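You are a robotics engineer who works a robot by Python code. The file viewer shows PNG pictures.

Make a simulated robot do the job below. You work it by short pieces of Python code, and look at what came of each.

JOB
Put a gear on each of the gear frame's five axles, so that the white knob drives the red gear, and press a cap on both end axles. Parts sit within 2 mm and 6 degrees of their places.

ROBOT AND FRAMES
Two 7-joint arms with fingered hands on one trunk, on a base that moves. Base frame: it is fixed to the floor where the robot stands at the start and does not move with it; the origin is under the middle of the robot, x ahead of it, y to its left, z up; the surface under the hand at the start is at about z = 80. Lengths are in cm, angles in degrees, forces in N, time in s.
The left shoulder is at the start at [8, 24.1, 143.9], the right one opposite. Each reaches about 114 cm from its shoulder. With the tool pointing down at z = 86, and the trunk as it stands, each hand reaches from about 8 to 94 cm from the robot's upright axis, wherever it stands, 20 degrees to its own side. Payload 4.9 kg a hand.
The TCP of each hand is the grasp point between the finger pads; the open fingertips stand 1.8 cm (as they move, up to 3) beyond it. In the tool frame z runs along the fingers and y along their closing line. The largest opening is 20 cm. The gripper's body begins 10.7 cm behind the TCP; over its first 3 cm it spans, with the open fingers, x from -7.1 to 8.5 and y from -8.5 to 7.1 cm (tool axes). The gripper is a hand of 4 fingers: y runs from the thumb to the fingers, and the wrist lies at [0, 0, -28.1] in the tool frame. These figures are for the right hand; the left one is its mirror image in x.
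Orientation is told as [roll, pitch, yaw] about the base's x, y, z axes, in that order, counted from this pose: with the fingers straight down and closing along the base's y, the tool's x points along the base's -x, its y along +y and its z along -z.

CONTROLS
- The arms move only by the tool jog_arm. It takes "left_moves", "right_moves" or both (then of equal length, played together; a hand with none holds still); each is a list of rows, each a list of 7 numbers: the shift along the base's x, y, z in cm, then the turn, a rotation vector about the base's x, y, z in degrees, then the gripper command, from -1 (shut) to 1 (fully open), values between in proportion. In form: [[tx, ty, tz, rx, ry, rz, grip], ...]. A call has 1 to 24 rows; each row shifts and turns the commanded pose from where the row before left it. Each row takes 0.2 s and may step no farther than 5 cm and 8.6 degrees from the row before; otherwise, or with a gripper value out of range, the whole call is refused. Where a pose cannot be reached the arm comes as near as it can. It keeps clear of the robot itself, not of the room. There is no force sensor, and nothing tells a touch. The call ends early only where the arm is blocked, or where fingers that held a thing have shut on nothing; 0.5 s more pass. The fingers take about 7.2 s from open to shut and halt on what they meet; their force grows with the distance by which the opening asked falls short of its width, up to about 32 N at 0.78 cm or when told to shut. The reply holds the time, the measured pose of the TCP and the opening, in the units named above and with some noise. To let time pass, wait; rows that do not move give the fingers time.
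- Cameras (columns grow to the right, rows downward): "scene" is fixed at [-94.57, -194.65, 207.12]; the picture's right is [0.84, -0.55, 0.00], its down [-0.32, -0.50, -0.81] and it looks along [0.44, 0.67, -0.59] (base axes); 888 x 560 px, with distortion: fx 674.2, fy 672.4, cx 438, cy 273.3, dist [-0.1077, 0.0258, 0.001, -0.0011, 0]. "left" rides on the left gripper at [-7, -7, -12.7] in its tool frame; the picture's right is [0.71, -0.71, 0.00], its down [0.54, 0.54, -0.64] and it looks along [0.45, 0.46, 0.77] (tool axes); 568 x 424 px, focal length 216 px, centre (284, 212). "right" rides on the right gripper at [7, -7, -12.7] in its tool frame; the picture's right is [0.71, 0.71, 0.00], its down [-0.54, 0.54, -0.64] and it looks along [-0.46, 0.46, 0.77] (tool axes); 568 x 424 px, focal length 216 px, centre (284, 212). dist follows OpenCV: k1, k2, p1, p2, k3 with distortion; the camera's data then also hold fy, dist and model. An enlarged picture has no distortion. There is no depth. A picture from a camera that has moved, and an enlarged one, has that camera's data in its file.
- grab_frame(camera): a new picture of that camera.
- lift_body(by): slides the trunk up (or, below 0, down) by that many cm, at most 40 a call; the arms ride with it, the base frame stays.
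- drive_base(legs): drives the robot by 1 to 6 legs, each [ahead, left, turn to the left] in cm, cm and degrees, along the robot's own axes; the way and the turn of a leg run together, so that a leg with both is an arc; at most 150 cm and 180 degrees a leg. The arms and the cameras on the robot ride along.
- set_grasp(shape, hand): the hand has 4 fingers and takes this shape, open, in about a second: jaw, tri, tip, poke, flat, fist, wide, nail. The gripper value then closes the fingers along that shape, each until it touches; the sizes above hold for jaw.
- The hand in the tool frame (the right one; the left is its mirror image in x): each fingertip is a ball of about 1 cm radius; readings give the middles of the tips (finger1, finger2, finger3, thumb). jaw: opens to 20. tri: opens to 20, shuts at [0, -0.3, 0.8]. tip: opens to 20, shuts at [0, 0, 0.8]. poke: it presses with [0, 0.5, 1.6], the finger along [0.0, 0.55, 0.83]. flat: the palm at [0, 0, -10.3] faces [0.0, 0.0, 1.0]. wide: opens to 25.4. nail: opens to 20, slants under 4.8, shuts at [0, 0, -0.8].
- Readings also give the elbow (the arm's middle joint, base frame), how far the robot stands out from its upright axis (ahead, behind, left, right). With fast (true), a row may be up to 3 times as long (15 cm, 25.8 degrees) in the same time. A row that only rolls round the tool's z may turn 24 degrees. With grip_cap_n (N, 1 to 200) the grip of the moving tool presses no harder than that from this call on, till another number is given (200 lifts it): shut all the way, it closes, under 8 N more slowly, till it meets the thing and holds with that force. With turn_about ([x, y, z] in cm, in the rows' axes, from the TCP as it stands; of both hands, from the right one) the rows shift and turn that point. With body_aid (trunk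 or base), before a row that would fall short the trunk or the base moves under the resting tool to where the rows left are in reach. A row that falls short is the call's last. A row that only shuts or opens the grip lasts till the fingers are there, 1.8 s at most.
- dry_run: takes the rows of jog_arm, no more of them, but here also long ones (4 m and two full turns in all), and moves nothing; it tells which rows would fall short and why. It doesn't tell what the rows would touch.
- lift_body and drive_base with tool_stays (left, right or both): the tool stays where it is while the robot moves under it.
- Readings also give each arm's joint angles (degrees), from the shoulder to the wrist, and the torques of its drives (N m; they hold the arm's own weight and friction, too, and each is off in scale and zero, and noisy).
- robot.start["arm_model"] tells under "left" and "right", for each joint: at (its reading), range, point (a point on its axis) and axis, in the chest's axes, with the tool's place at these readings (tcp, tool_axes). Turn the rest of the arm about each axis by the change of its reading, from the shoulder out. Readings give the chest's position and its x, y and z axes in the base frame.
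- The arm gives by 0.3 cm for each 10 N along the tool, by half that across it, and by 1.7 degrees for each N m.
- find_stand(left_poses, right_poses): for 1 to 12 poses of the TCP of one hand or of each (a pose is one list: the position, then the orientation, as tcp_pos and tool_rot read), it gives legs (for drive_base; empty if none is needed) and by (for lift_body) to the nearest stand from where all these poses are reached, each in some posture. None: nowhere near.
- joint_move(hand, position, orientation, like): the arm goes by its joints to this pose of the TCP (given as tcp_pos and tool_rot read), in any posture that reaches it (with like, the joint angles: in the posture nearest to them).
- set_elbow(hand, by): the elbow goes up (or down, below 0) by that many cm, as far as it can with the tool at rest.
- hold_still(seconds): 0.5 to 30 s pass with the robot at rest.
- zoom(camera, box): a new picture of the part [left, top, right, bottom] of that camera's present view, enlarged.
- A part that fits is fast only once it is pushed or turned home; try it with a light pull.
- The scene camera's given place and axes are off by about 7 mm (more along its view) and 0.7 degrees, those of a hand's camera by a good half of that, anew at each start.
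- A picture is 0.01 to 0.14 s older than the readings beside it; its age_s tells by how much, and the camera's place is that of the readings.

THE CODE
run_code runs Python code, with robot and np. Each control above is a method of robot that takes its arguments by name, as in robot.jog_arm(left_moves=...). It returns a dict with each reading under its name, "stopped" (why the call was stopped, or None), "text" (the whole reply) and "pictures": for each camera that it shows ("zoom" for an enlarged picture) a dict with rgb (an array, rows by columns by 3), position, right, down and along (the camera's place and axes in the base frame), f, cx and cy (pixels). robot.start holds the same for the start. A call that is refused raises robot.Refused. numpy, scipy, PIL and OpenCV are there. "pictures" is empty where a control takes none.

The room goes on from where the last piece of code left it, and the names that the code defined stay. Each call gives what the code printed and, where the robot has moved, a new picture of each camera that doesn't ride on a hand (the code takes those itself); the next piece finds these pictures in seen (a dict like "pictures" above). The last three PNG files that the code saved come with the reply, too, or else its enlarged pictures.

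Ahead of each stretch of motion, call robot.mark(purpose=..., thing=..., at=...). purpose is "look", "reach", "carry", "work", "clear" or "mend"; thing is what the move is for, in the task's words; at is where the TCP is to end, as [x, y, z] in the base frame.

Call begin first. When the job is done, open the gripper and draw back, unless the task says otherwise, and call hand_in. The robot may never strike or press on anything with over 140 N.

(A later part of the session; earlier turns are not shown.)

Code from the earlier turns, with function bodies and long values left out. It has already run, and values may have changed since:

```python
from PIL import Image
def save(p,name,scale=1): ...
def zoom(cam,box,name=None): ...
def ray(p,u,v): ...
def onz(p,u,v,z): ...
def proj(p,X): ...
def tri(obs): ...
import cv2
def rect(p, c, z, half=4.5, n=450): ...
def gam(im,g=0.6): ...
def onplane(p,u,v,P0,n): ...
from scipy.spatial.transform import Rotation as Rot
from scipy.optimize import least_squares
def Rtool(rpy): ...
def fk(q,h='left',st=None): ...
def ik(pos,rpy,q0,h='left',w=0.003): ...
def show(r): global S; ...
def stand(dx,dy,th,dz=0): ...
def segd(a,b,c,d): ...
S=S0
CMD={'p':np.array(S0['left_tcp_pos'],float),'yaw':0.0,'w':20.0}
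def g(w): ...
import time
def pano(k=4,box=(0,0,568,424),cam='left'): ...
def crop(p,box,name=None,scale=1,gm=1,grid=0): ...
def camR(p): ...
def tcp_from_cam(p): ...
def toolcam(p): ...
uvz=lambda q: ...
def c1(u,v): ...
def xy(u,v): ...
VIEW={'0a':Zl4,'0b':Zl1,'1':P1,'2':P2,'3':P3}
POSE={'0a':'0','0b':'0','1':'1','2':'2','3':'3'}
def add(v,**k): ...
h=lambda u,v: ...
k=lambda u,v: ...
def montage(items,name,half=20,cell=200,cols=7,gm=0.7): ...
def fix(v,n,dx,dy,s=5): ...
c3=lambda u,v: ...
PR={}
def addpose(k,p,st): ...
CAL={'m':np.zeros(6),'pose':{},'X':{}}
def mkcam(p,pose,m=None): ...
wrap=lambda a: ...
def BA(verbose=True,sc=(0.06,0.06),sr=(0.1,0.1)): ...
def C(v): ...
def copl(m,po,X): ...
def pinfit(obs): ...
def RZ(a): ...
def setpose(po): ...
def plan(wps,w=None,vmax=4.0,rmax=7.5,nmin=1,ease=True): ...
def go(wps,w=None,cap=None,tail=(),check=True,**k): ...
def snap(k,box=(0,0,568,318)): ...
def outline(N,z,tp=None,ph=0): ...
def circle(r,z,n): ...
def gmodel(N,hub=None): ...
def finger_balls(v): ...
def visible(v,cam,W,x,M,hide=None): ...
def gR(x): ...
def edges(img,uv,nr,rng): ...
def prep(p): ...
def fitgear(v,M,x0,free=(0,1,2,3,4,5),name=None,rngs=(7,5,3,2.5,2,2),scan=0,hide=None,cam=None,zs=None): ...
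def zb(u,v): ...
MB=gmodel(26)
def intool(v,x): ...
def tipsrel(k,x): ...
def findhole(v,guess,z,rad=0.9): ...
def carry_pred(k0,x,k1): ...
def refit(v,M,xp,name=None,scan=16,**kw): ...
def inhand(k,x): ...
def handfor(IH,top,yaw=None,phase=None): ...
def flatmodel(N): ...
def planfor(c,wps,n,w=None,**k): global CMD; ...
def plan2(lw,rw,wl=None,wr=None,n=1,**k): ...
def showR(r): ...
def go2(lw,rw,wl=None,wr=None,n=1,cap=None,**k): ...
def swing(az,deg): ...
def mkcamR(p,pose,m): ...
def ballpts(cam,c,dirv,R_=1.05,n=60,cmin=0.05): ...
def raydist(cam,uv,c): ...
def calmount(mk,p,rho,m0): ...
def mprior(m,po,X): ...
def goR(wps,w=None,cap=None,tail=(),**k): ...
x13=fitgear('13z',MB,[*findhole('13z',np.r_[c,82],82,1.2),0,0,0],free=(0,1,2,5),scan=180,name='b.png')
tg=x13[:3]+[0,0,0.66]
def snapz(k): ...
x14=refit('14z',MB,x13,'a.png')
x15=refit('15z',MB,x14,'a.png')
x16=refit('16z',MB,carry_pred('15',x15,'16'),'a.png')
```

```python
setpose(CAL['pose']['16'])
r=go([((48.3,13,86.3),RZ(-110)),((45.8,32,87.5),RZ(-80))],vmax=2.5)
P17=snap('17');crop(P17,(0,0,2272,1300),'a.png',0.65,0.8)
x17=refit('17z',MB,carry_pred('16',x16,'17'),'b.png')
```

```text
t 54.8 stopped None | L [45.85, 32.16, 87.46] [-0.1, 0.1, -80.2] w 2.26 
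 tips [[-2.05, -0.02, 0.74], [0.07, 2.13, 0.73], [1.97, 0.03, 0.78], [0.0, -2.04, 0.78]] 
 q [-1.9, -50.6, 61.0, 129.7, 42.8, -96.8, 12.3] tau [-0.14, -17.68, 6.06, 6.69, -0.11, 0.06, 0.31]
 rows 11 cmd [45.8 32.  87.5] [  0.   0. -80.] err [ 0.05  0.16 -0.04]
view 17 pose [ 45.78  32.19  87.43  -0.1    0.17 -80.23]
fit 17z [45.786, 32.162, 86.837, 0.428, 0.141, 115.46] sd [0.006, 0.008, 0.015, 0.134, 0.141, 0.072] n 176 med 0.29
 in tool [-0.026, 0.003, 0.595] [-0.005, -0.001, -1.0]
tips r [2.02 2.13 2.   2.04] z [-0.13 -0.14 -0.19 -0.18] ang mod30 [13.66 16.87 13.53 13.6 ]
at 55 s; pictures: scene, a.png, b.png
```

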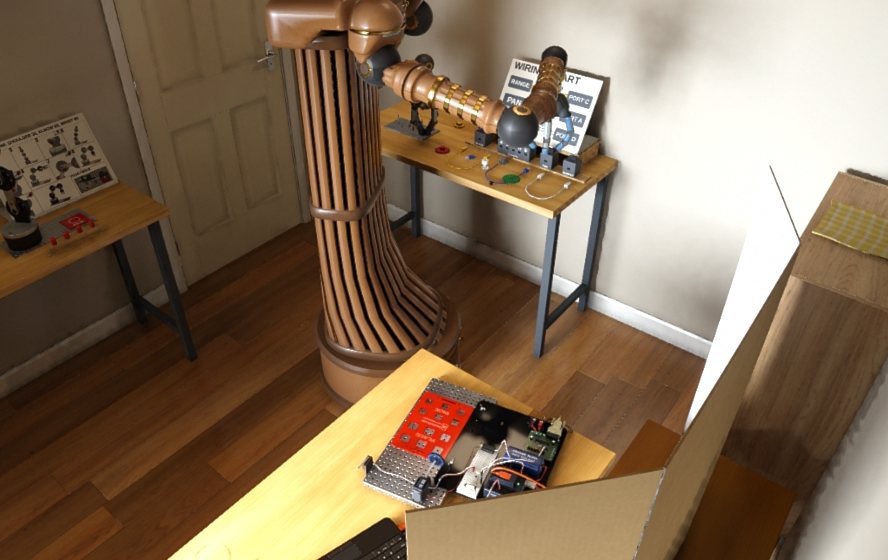

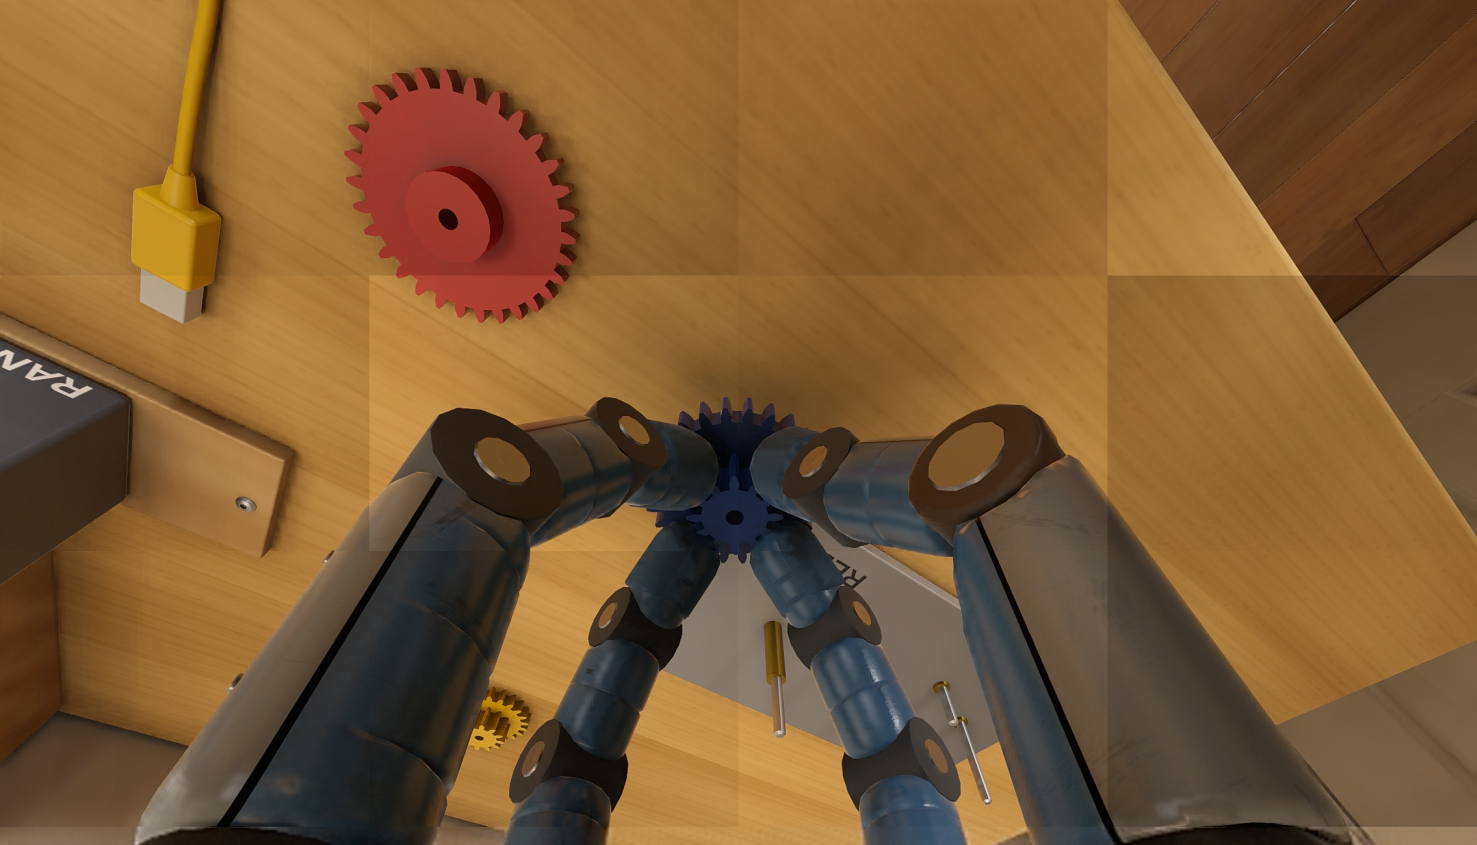

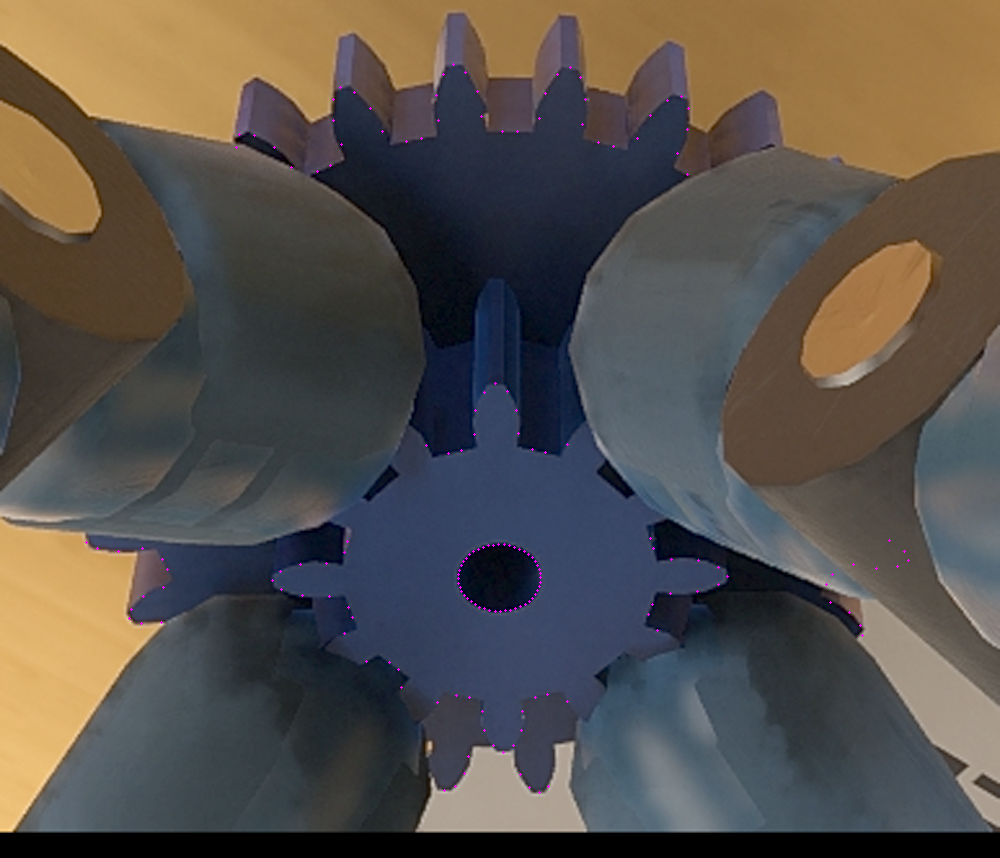

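```python
AX=np.array([CAL['X'][f't{i}'] for i in range(1,6)])
setpose(CAL['pose']['17'])
r=go([((44.3,41,89.3),RZ(-70)),((45.2,49.5,88.8),RZ(-64)),((*AX[1,:2],87.8),None),((*AX[1,:2],86.35),None)],vmax=[2.5,2.5,1.5,1])
P18=snap('18');crop(P18,(0,0,2272,1300),'a.png',0.65,0.8)
x18=refit('18z',MB,carry_pred('17',x17,'18'),'b.png')
Zs8=zoom('scene',[380,100,450,144],'c.png')
```

```text
t 57.7 stopped None | L [45.9, 51.66, 86.24] [-0.3, 0.1, -64.0] w 2.26 
 tips [[-2.05, -0.02, 0.74], [0.07, 2.13, 0.73], [1.97, 0.03, 0.78], [0.0, -2.04, 0.78]] 
 q [-9.7, -51.1, 80.8, 105.6, 50.3, -92.9, 6.7] tau [-0.82, -23.0, 8.35, 5.58, -0.01, 0.09, 0.24]
 rows 12 cmd [45.79 51.6  86.35] [  0.   0. -64.] err [ 0.11  0.06 -0.11]
view 18 pose [ 45.74  51.61  86.21  -0.18   0.18 -64.06]
fit 18z [45.748, 51.582, 85.62, 0.303, 0.285, 131.529] sd [0.004, 0.011, 0.017, 0.143, 0.139, 0.068] n 175 med 0.3
 in tool [-0.027, -0.001, 0.59] [-0.004, -0.001, -1.0]
tips r [2.02 2.13 2.   2.04] z [-0.14 -0.14 -0.2  -0.19] ang mod30 [13.86 16.99 13.53 13.68]
at 58 s; pictures: scene, a.png, b.png, c.png
```

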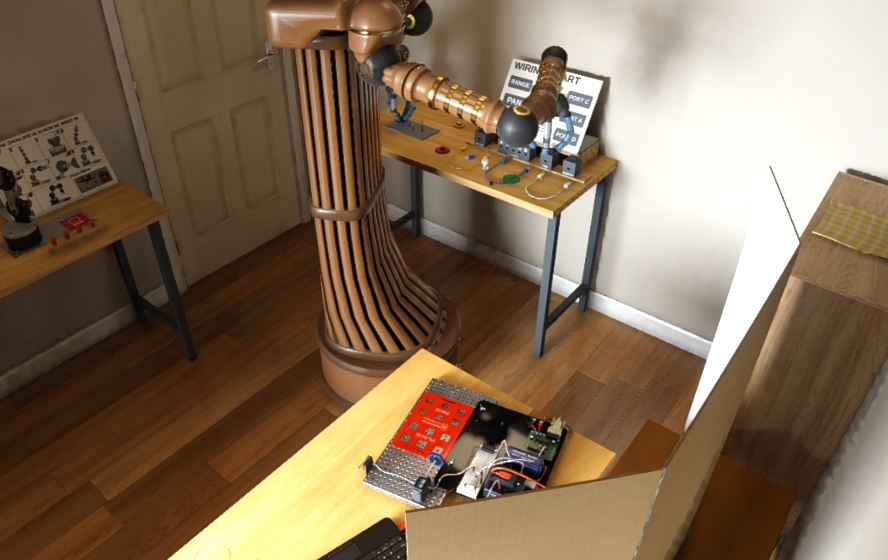

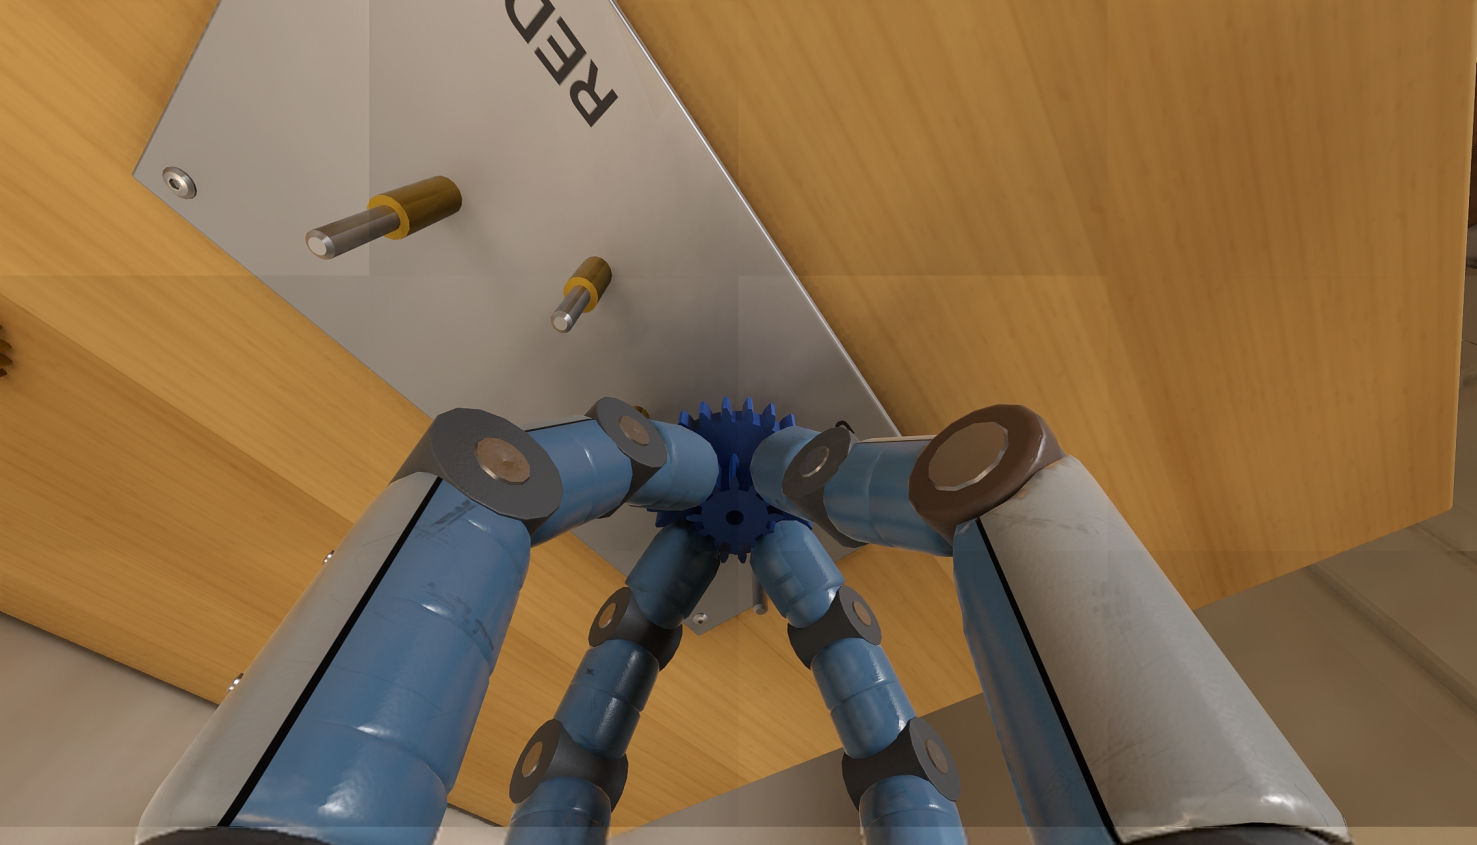

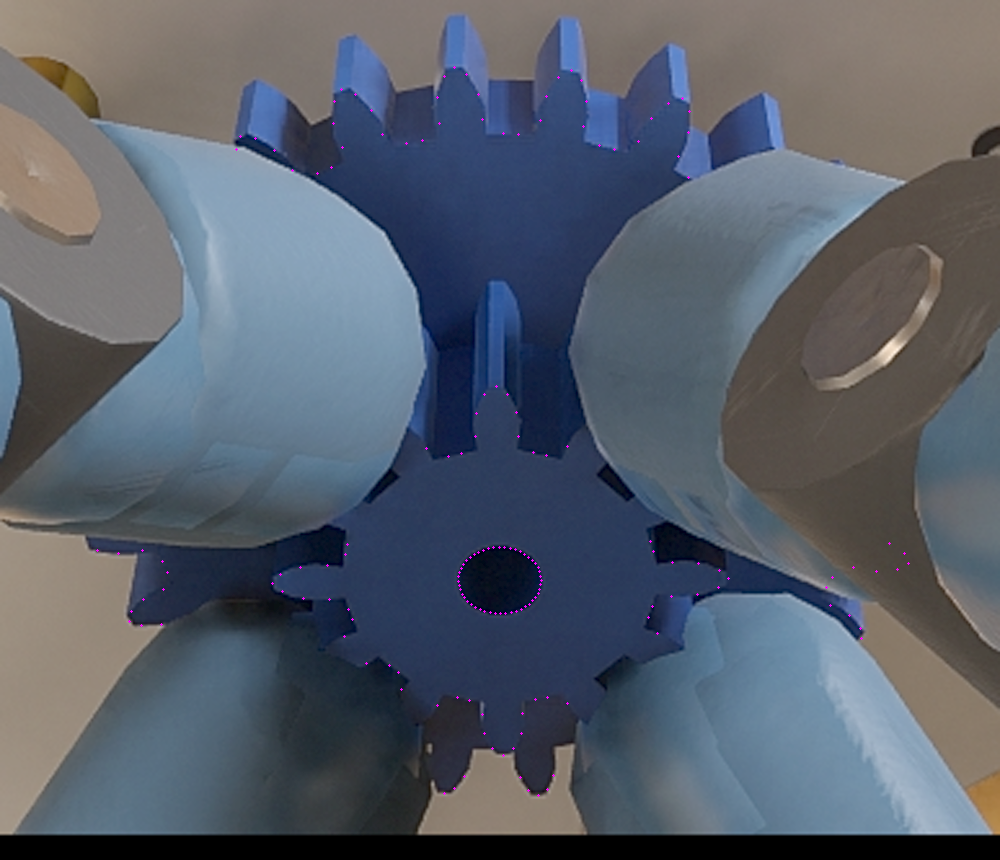

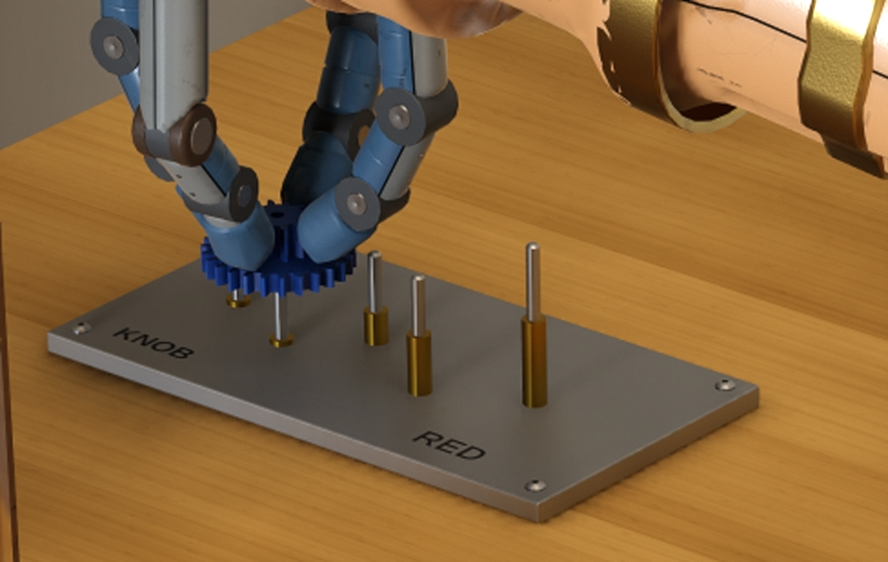

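```python
SC=np.array([CAL['X'][n] for n in('sA','sB','sC','sD')])
FP=np.r_[AX[:,:2].ravel(),AX[:,2],[81.03,81.03,82.03,83.03,84.03],80.83,0.225,0.135,0.43,SC[:,:2].ravel(),0.39,80.88]
def fun_(F): return dict(xy=F[:10].reshape(5,2),tz=F[10:15],cz=F[15:20],pz=F[20],rs=F[21],rf=F[22],rc=F[23],sc=F[24:32].reshape(4,2),sr=F[32],sz=F[33])
def framepts(F,o):
    f=fun_(F);P=[];T=[];own=[]
    def arc(c,r,z,a0,a1,n,i):
        b=np.arctan2(o[1]-c[1],o[0]-c[0])+np.radians(np.linspace(a0,a1,n))
        P.append(np.c_[c[0]+r*np.cos(b),c[1]+r*np.sin(b),np.full(n,z)]);T.append(np.c_[-np.sin(b),np.cos(b),np.zeros(n)]);own.extend([i]*n)
    def sil(c,r,z0,z1,n,i):
        L=np.hypot(*(o[:2]-c));b0=np.arctan2(o[1]-c[1],o[0]-c[0])
        for sg in(1,-1):
            b=b0+sg*np.arccos(min(r/L,1));P.append(np.c_[np.full(n,c[0]+r*np.cos(b)),np.full(n,c[1]+r*np.sin(b)),np.linspace(z0,z1,n)]);T.append(np.tile([0,0,1.],(n,1)));own.extend([i]*n)
    for i in range(5):
        c=f['xy'][i]
        arc(c,f['rf'],f['tz'][i],-170,170,16,i);arc(c,f['rc'],f['cz'][i],-135,135,18,i);sil(c,f['rs'],f['cz'][i]+0.2,f['tz'][i]-0.3,8,i);arc(c,f['rs'],f['cz'][i],-70,70,7,i)
        if i>1: sil(c,f['rc'],f['pz']+0.15,f['cz'][i]-0.15,6,i);arc(c,f['rc'],f['pz'],-70,70,9,i)
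    for j in range(4): arc(f['sc'][j],f['sr'],f['sz'],-130,130,18,5+j)
    return np.vstack(P),np.vstack(T),np.array(own)
HIDE={}
def gear_hide(top,rw,h=2.0): return [(np.array(top)+[0,0,dz],r) for dz,r in((0,1.45),(-.6,1.45),(-1.2,rw+.1),(-h,rw+.1))]
def fvis(v,cam,W):
    o=cam['position'];D=W-o;L=np.linalg.norm(D,axis=1);D=D/L[:,None];ok=np.ones(len(W),bool)
    if POSE[v]!='0':
        for c,r in finger_balls(v):
            t=np.clip(D@(c-o),0,L);ok&=np.linalg.norm(o+D*t[:,None]-c,axis=1)>r
    for c,r in HIDE.get(POSE[v],[]):
        s=(c[2]-W[:,2])/(o[2]-W[:,2]);Q=W+(o-W)*s[:,None];ok&=~((s>-0.004)&(np.linalg.norm(Q[:,:2]-c[:2],axis=1)<r))
    uv=proj(cam,W);Hh,Wd=cam['rgb'].shape[:2]
    return ok&(uv[:,0]>6)&(uv[:,1]>6)&(uv[:,0]<Wd-6)&(uv[:,1]<min(Hh,1272)-6)
def posepri(k,po):
    dr=lambda e_:(Rot.from_euler('xyz',po[3:],degrees=True)*Rot.from_euler('xyz',e_,degrees=True).inv()).as_rotvec()*57.3
    return np.r_[(po[:3]-PR[k][0])/0.08,dr(PR[k][1])/0.06,(po[:3]-PR[k][2])/0.09,dr(PR[k][3])/0.08]
IMG={}
def fitframe(vs,freeF=False,rngs=(9,6,4,3,2.5),name=None):
    global FP
    ks=sorted(set(POSE[v] for v in vs))
    for v in vs:
        if v not in IMG: IMG[v]=prep(VIEW[v])
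    F0_=FP.copy()
    for rng in rngs:
        D={}
        for v in vs:
            cam=C(v);W,T,own=framepts(FP,cam['position']);ok=fvis(v,cam,W);uv=proj(cam,W[ok]);t=proj(cam,(W+.01*T)[ok])-uv;t/=np.linalg.norm(t,axis=1)[:,None];nr=np.c_[-t[:,1],t[:,0]]
            d,G=edges(IMG[v],uv,nr,rng);D[v]=(ok,uv+nr*d[:,None],nr,np.clip((G-2)/10,0,1),own[ok])
        def f(x):
            F=x[6*len(ks):] if freeF else FP;res=[]
            for v in vs:
                i=ks.index(POSE[v]);cam=mkcam(VIEW[v],x[6*i:6*i+6]);ok,tg,nr,wt,_=D[v]
                res.append(wt*((proj(cam,framepts(F,cam['position'])[0][ok])-tg)*nr).sum(1)/max(1,rng/3))
            res+=[posepri(k,x[6*i:6*i+6]) for i,k in enumerate(ks)]
            if freeF: res.append((F-F0_)/0.5)
            return np.concatenate(res)
        x0=np.concatenate([CAL['pose'][k] for k in ks]+([FP] if freeF else []))
        s=least_squares(f,x0,loss='soft_l1',f_scale=0.7,x_scale='jac',max_nfev=25)
        for i,k in enumerate(ks): CAL['pose'][k]=s.x[6*i:6*i+6]
        if freeF: FP=s.x[6*len(ks):]
    j=0;sd=np.sqrt(np.diag(np.linalg.pinv(s.jac.T@s.jac)))
    for v in vs:
        n=D[v][0].sum();k=POSE[v];i=ks.index(k);print(' frame',v,'n',n,'feat',sorted(set(D[v][4].tolist())),'med',round(float(np.median(abs(s.fun[j:j+n]))),2),'pose',CAL['pose'][k].round(3).tolist(),'sd',sd[6*i:6*i+3].round(3).tolist(),'d_read',CAL['pose'][k][:3]-(PR[k][0]+PR[k][2])/2);j+=n
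    if name:
        v=vs[-1];cam=C(v);uv=proj(cam,framepts(FP,cam['position'])[0][D[v][0]]);lo=np.floor(uv.min(0)-20);hi=np.ceil(uv.max(0)+20);sc=min(1500/(hi-lo)[0],1100/(hi-lo)[1])
        im=crop(cam,(*lo,*hi),None,sc,0.7)
        for q in uv: cv2.circle(im,tuple(np.round((q-lo)*sc-0.5).astype(int).tolist()),1,(255,0,255),-1)
        Image.fromarray(im).save(name)
HIDE['17']=gear_hide(x17[:3],2.8);HIDE['18']=gear_hide(x18[:3],2.8)
fitframe(['18'],rngs=(12,9,6,4));fitframe(['17'],rngs=(6,4))
t=time.time();fitframe(['0a','1','2','8','9','17','18'],True,rngs=(3,2.5,2,2),name='a.png');print(time.time()-t)
f_=fun_(FP);print({k_:np.round(v_,3).tolist() for k_,v_ in f_.items()});print(np.linalg.norm(np.diff(f_['xy'],axis=0),axis=1).round(3).tolist())
def offs(x,i,h=2.0):
    f_=fun_(FP);bt=x[:3]+gR(x).apply([0,0,-h]);print(' bottom-axle',(bt[:2]-f_['xy'][i]).round(3).tolist(),'top-axle',(x[:2]-f_['xy'][i]).round(3).tolist(),'over tip',round(bt[2]-f_['tz'][i],3),'over collar',round(bt[2]-f_['cz'][i],3));return bt
x18=refit('18z',MB,x18);bt=offs(x18,1)
```

```text
frame 18 n 213 feat [0, 2, 3, 4, 5, 8] med 0.66 pose [45.752, 51.572, 86.283, -0.222, 0.167, -64.153] sd [0.008, 0.006, 0.014] d_read [-0.04 -0.05  0.06]
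 frame 17 n 103 feat [1, 4] med 0.85 pose [45.677, 32.093, 87.515, -0.097, 0.207, -80.258] sd [0.03, 0.045, 0.043] d_read [-0.13 -0.08  0.07]
 frame 0a n 366 feat [0, 1, 2, 3, 4, 8] med 0.24 pose [46.533, 35.83, 115.585, -0.029, 0.058, 0.049] sd [0.041, 0.041, 0.064] d_read [-0.08  0.03  0.06]
 frame 1 n 315 feat [1, 2, 3, 4, 5, 6, 7] med 0.2 pose [54.873, 42.143, 99.011, 0.043, 0.171, -89.816] sd [0.032, 0.034, 0.04] d_read [ 0.02  0.02 -0.05]
 frame 2 n 320 feat [1, 2, 3, 4, 5, 6, 7] med 0.2 pose [55.78, 40.81, 99.065, -0.078, 0.174, -91.306] sd [0.032, 0.035, 0.04] d_read [ 0.08  0.01 -0.04]
 frame 8 n 379 feat [0, 1, 2, 3, 4, 5, 7] med 0.17 pose [52.095, 50.316, 90.877, 0.927, -2.808, -100.183] sd [0.031, 0.038, 0.035] d_read [ 0.01 -0.04  0.03]
 frame 9 n 36 feat [5, 8] med 0.34 pose [58.798, 55.346, 84.681, -0.02, -0.227, -115.712] sd [0.032, 0.05, 0.041] d_read [-0.02  0.08 -0.04]
 frame 17 n 103 feat [1, 4] med 0.21 pose [45.757, 32.193, 87.422, -0.093, 0.196, -80.225] sd [0.037, 0.044, 0.041] d_read [-0.05  0.02 -0.02]
 frame 18 n 213 feat [0, 2, 3, 4, 5, 8] med 0.15 pose [45.751, 51.574, 86.312, -0.168, 0.161, -64.079] sd [0.032, 0.034, 0.037] d_read [-0.04 -0.05  0.09]
22.12899088859558
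{'xy': [[46.222, 55.381], [45.797, 51.586], [48.702, 49.821], [47.794, 45.304], [50.693, 42.264]], 'tz': [85.765, 83.288, 84.261, 85.284, 86.889], 'cz': [80.925, 80.969, 82.081, 83.084, 84.087], 'pz': 80.911, 'rs': 0.249, 'rf': 0.15, 'rc': 0.438, 'sc': [[57.07, 39.748], [47.036, 36.371], [40.296, 56.41], [50.31, 59.87]], 'sr': 0.365, 'sz': 80.912}
[3.819, 3.399, 4.607, 4.2]
fit 18z [45.76, 51.55, 85.721, 0.29, 0.267, 131.512] sd [0.004, 0.011, 0.017, 0.143, 0.139, 0.068] n 175 med 0.3
 in tool [-0.027, -0.001, 0.59] [-0.004, -0.001, -1.0]
tips r [2.02 2.13 2.   2.04] z [-0.14 -0.14 -0.2  -0.19] ang mod30 [13.86 16.99 13.53 13.68]
 bottom-axle [-0.047, -0.025] top-axle [-0.038, -0.035] over tip 0.433 over collar 2.753
at 58 s; pictures: a.png
```

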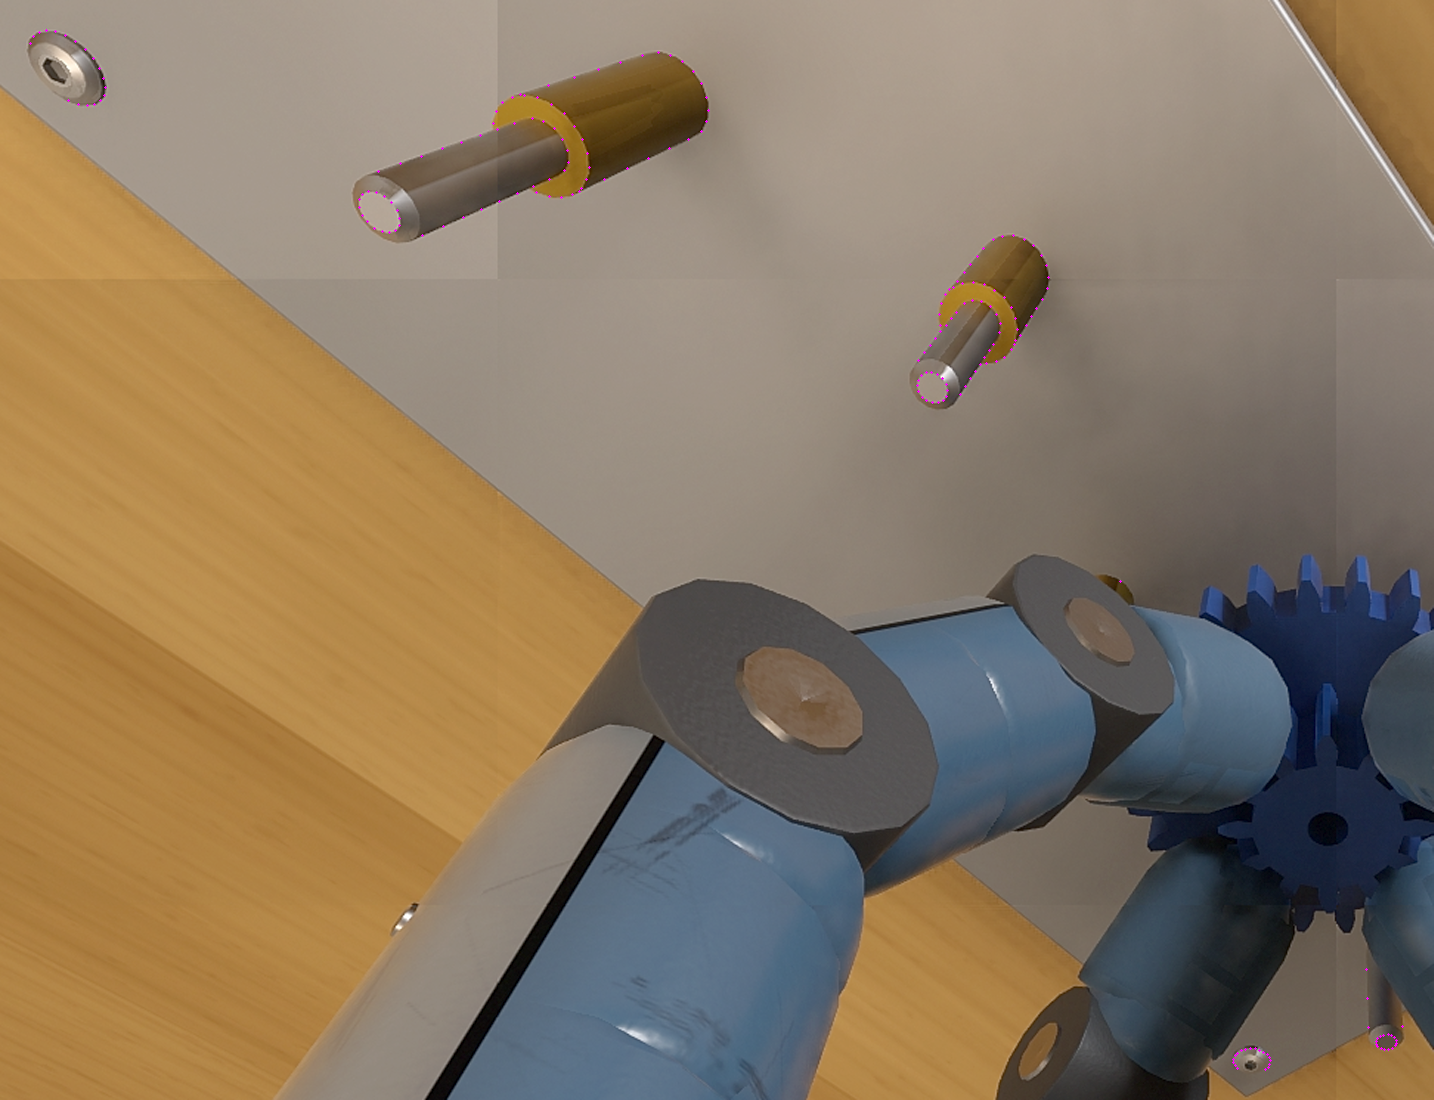

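```python
FP[15:17]=81.08
fitframe(['0a','1','2','8','17','18'],True,rngs=(1.5,1.5))
f_=fun_(FP);print({k_:np.round(v_,3).tolist() for k_,v_ in f_.items()});print(np.linalg.norm(np.diff(f_['xy'],axis=0),axis=1).round(3).tolist())
x18=refit('18z',MB,x18);bt=offs(x18,1)
def look(k,M,kp,xp,i,rw,name='b.png',h=2.0,static=(),box=(0,0,568,318)):
    p=snap(k,box);xq=carry_pred(kp,xp,k);HIDE[k]=gear_hide(xq[:3],rw,h)+list(static)
    fitframe([k],rngs=(10,7,4,3,2));x=refit(k+'z',M,carry_pred(kp,xp,k),name);offs(x,i,h);crop(p,(0,0,2272,1300),'a.png',0.6,0.7);return x
setpose(CAL['pose']['18']);d=f_['xy'][1]-bt[:2]
r=go([(CMD['p']+[*d,-0.25],None),(CMD['p']+[*d,-0.8],None)],vmax=0.25,ease=False)
x19=look('19',MB,'18',x18,1,2.8)
Zs8=zoom('scene',[380,100,450,144],'c.png')
```

```text
frame 0a n 366 feat [0, 1, 2, 3, 4, 8] med 0.22 pose [46.535, 35.828, 115.572, -0.028, 0.06, 0.041] sd [0.044, 0.041, 0.062] d_read [-0.08  0.02  0.05]
 frame 1 n 315 feat [1, 2, 3, 4, 5, 6, 7] med 0.17 pose [54.867, 42.135, 99.023, 0.041, 0.181, -89.815] sd [0.035, 0.034, 0.041] d_read [ 0.01  0.02 -0.04]
 frame 2 n 320 feat [1, 2, 3, 4, 5, 6, 7] med 0.2 pose [55.776, 40.799, 99.074, -0.079, 0.193, -91.307] sd [0.035, 0.035, 0.041] d_read [ 0.08 -0.   -0.03]
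 frame 8 n 380 feat [0, 1, 2, 3, 4, 5, 7] med 0.17 pose [52.086, 50.329, 90.869, 0.92, -2.8, -100.201] sd [0.034, 0.039, 0.04] d_read [-0.   -0.03  0.02]
 frame 17 n 102 feat [1, 4] med 0.18 pose [45.756, 32.2, 87.391, -0.095, 0.134, -80.218] sd [0.039, 0.045, 0.049] d_read [-0.05  0.02 -0.05]
 frame 18 n 213 feat [0, 2, 3, 4, 5, 8] med 0.15 pose [45.739, 51.584, 86.296, -0.168, 0.167, -64.102] sd [0.035, 0.035, 0.044] d_read [-0.05 -0.04  0.08]
{'xy': [[46.215, 55.402], [45.788, 51.593], [48.697, 49.841], [47.789, 45.318], [50.692, 42.272]], 'tz': [85.742, 83.286, 84.237, 85.246, 86.85], 'cz': [81.0, 81.052, 82.043, 83.042, 84.043], 'pz': 80.863, 'rs': 0.25, 'rf': 0.15, 'rc': 0.438, 'sc': [[57.074, 39.75], [47.029, 36.368], [40.28, 56.445], [50.317, 59.905]], 'sr': 0.364, 'sz': 80.866}
[3.833, 3.396, 4.613, 4.208]
fit 18z [45.748, 51.561, 85.706, 0.295, 0.27, 131.49] sd [0.004, 0.011, 0.017, 0.143, 0.139, 0.068] n 175 med 0.3
 in tool [-0.027, -0.001, 0.59] [-0.004, -0.001, -1.0]
tips r [2.02 2.13 2.   2.04] z [-0.14 -0.14 -0.2  -0.19] ang mod30 [13.86 16.99 13.53 13.68]
 bottom-axle [-0.049, -0.022] top-axle [-0.04, -0.032] over tip 0.42 over collar 2.654
t 58.8 stopped None | L [45.85, 51.57, 85.58] [-0.3, 0.1, -64.0] w 2.26 
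 tips [[-1.96, -0.03, 0.71], [0.07, 2.13, 0.73], [1.97, 0.03, 0.78], [0.0, -2.04, 0.78]] 
 q [-9.8, -50.8, 80.4, 104.8, 49.8, -92.2, 6.4] tau [-0.6, -23.16, 8.61, 5.8, 0.02, 0.01, 0.29]
 rows 4 cmd [45.79 51.61 85.5 ] [ -0.17   0.17 -64.1 ] err [ 0.06 -0.04  0.08]
view 19 pose [ 45.84  51.62  85.56  -0.14   0.17 -64.1 ]
 frame 19 n 214 feat [0, 3, 4, 5, 8] med 0.15 pose [45.788, 51.621, 85.527, -0.183, 0.18, -64.092] sd [0.004, 0.002, 0.006] d_read [-0.05  0.02 -0.04]
fit 19z [45.794, 51.594, 84.945, 0.283, 0.268, 131.599] sd [0.004, 0.012, 0.018, 0.157, 0.156, 0.077] n 171 med 0.34
 in tool [-0.029, -0.005, 0.582] [-0.003, -0.001, -1.0]
tips r [1.93 2.14 2.   2.04] z [-0.12 -0.15 -0.2  -0.2 ] ang mod30 [13.55 16.94 13.32 13.52]
 bottom-axle [-0.003, 0.011] top-axle [0.007, 0.001] over tip -0.341 over collar 1.893
at 59 s; pictures: scene, b.png, a.png, c.png
```

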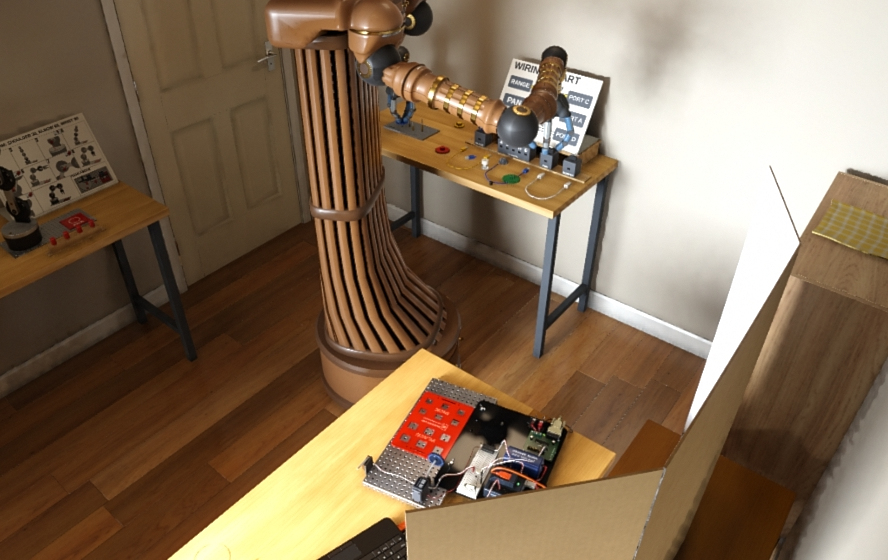

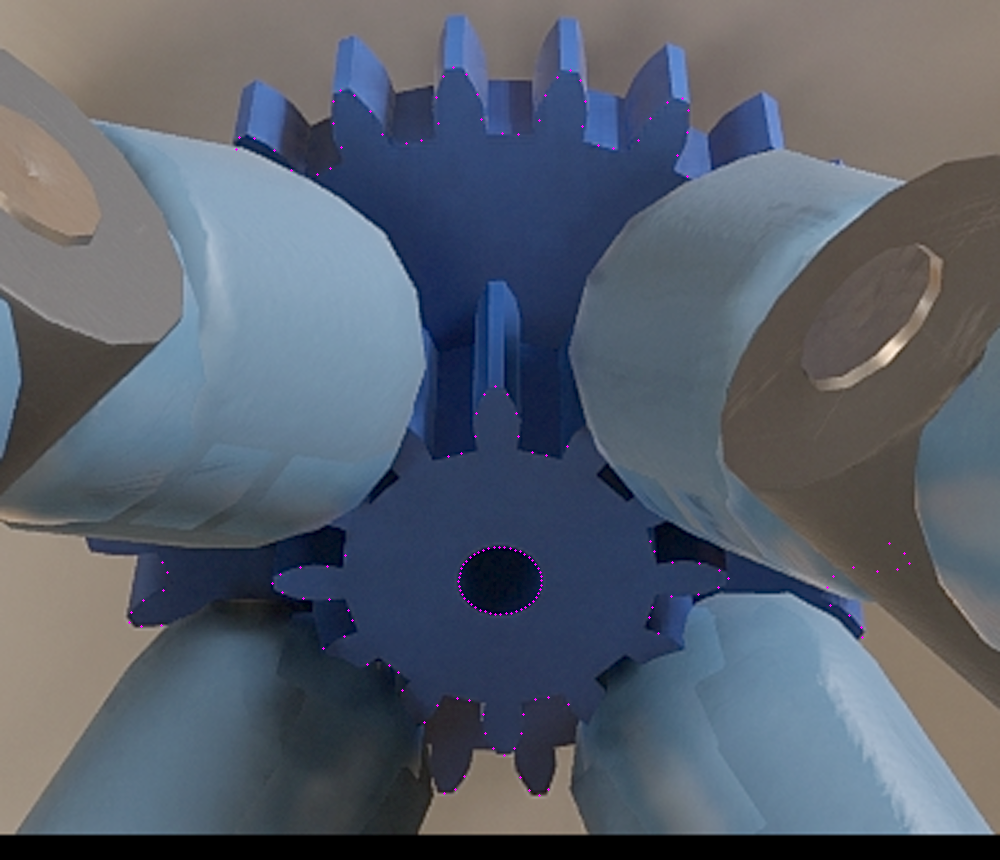

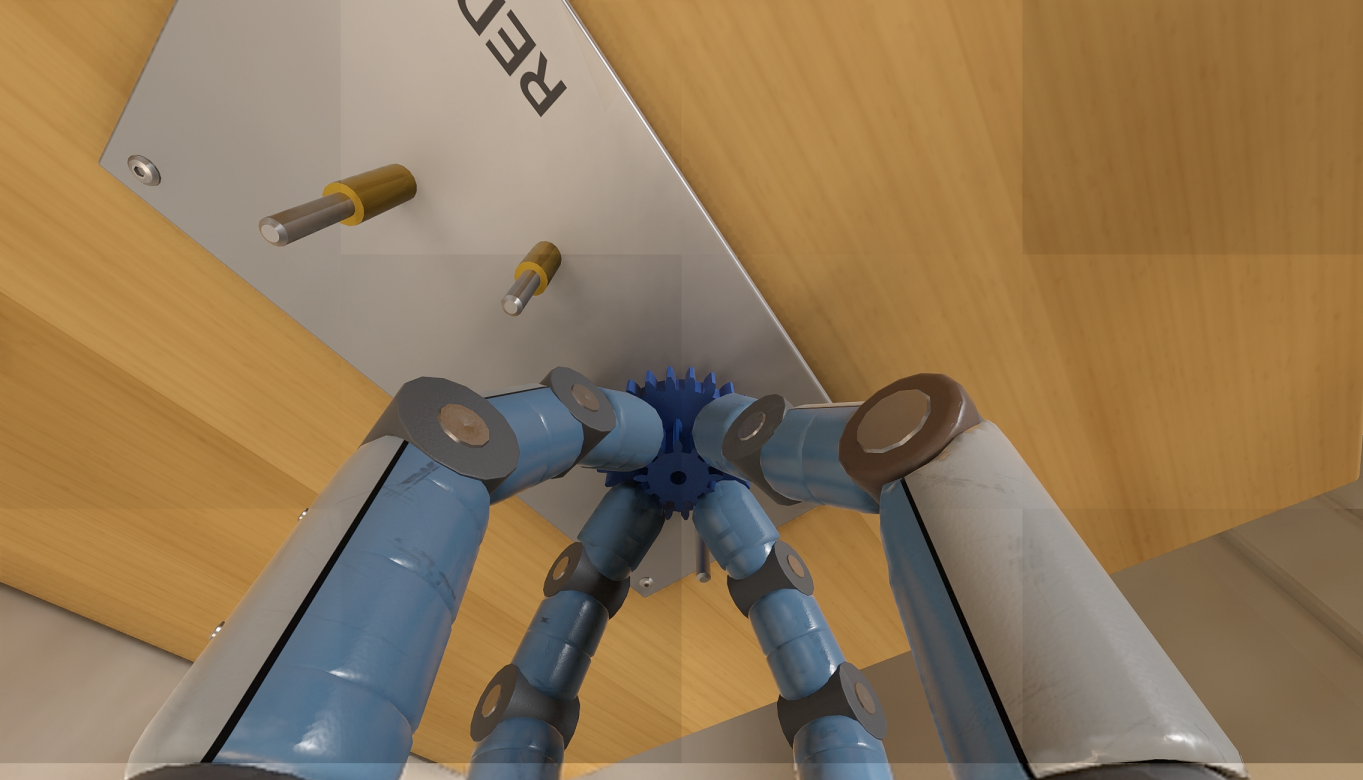

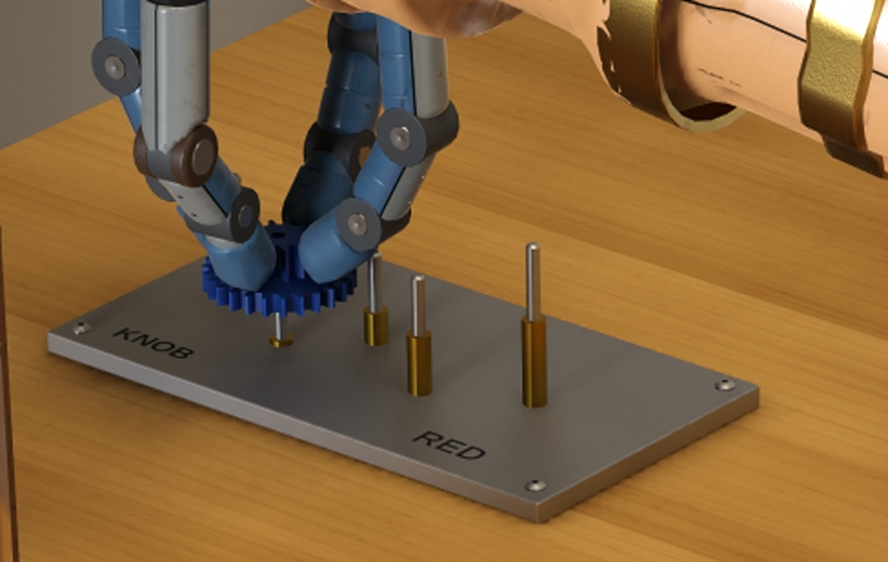

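```python
r=go([(CMD['p']+[0,0,-1.95],None)],vmax=0.5)
x20=look('20',MB,'19',x19,1,2.8)
Zs8=zoom('scene',[380,100,450,144],'c.png')
```

```text
t 60.2 stopped None | L [45.9, 51.57, 83.7] [-0.3, 0.1, -64.0] w 2.26 
 tips [[-1.99, 0.03, 0.77], [0.07, 2.13, 0.73], [1.97, 0.03, 0.78], [0.0, -2.04, 0.78]] 
 q [-9.6, -49.9, 79.2, 103.1, 48.6, -90.4, 5.7] tau [0.35, -22.84, 7.05, 5.83, 0.14, -0.33, 0.34]
 rows 5 cmd [45.79 51.61 83.55] [ -0.17   0.17 -64.1 ] err [ 0.11 -0.04  0.15]
view 20 pose [ 45.9   51.69  83.61  -0.12   0.25 -64.06]
 frame 20 n 264 feat [0, 1, 2, 3, 4, 5, 7, 8] med 0.17 pose [45.766, 51.612, 83.574, -0.172, 0.173, -64.093] sd [0.003, 0.002, 0.004] d_read [-0.13 -0.04 -0.06]
fit 20z [45.602, 51.567, 82.462, 3.068, 1.283, 136.066] sd [0.009, 0.016, 0.03, 0.243, 0.325, 0.128] n 171 med 0.17
 in tool [0.028, -0.164, 1.113] [-0.055, -0.006, -0.998]
tips r [2.01 2.3  1.97 1.87] z [0.45 0.37 0.22 0.35] ang mod30 [15.46 11.39  4.12 10.14]
 bottom-axle [-0.231, 0.081] top-axle [-0.186, -0.026] over tip -2.82 over collar -0.586
at 60 s; pictures: scene, b.png, a.png, c.png
```

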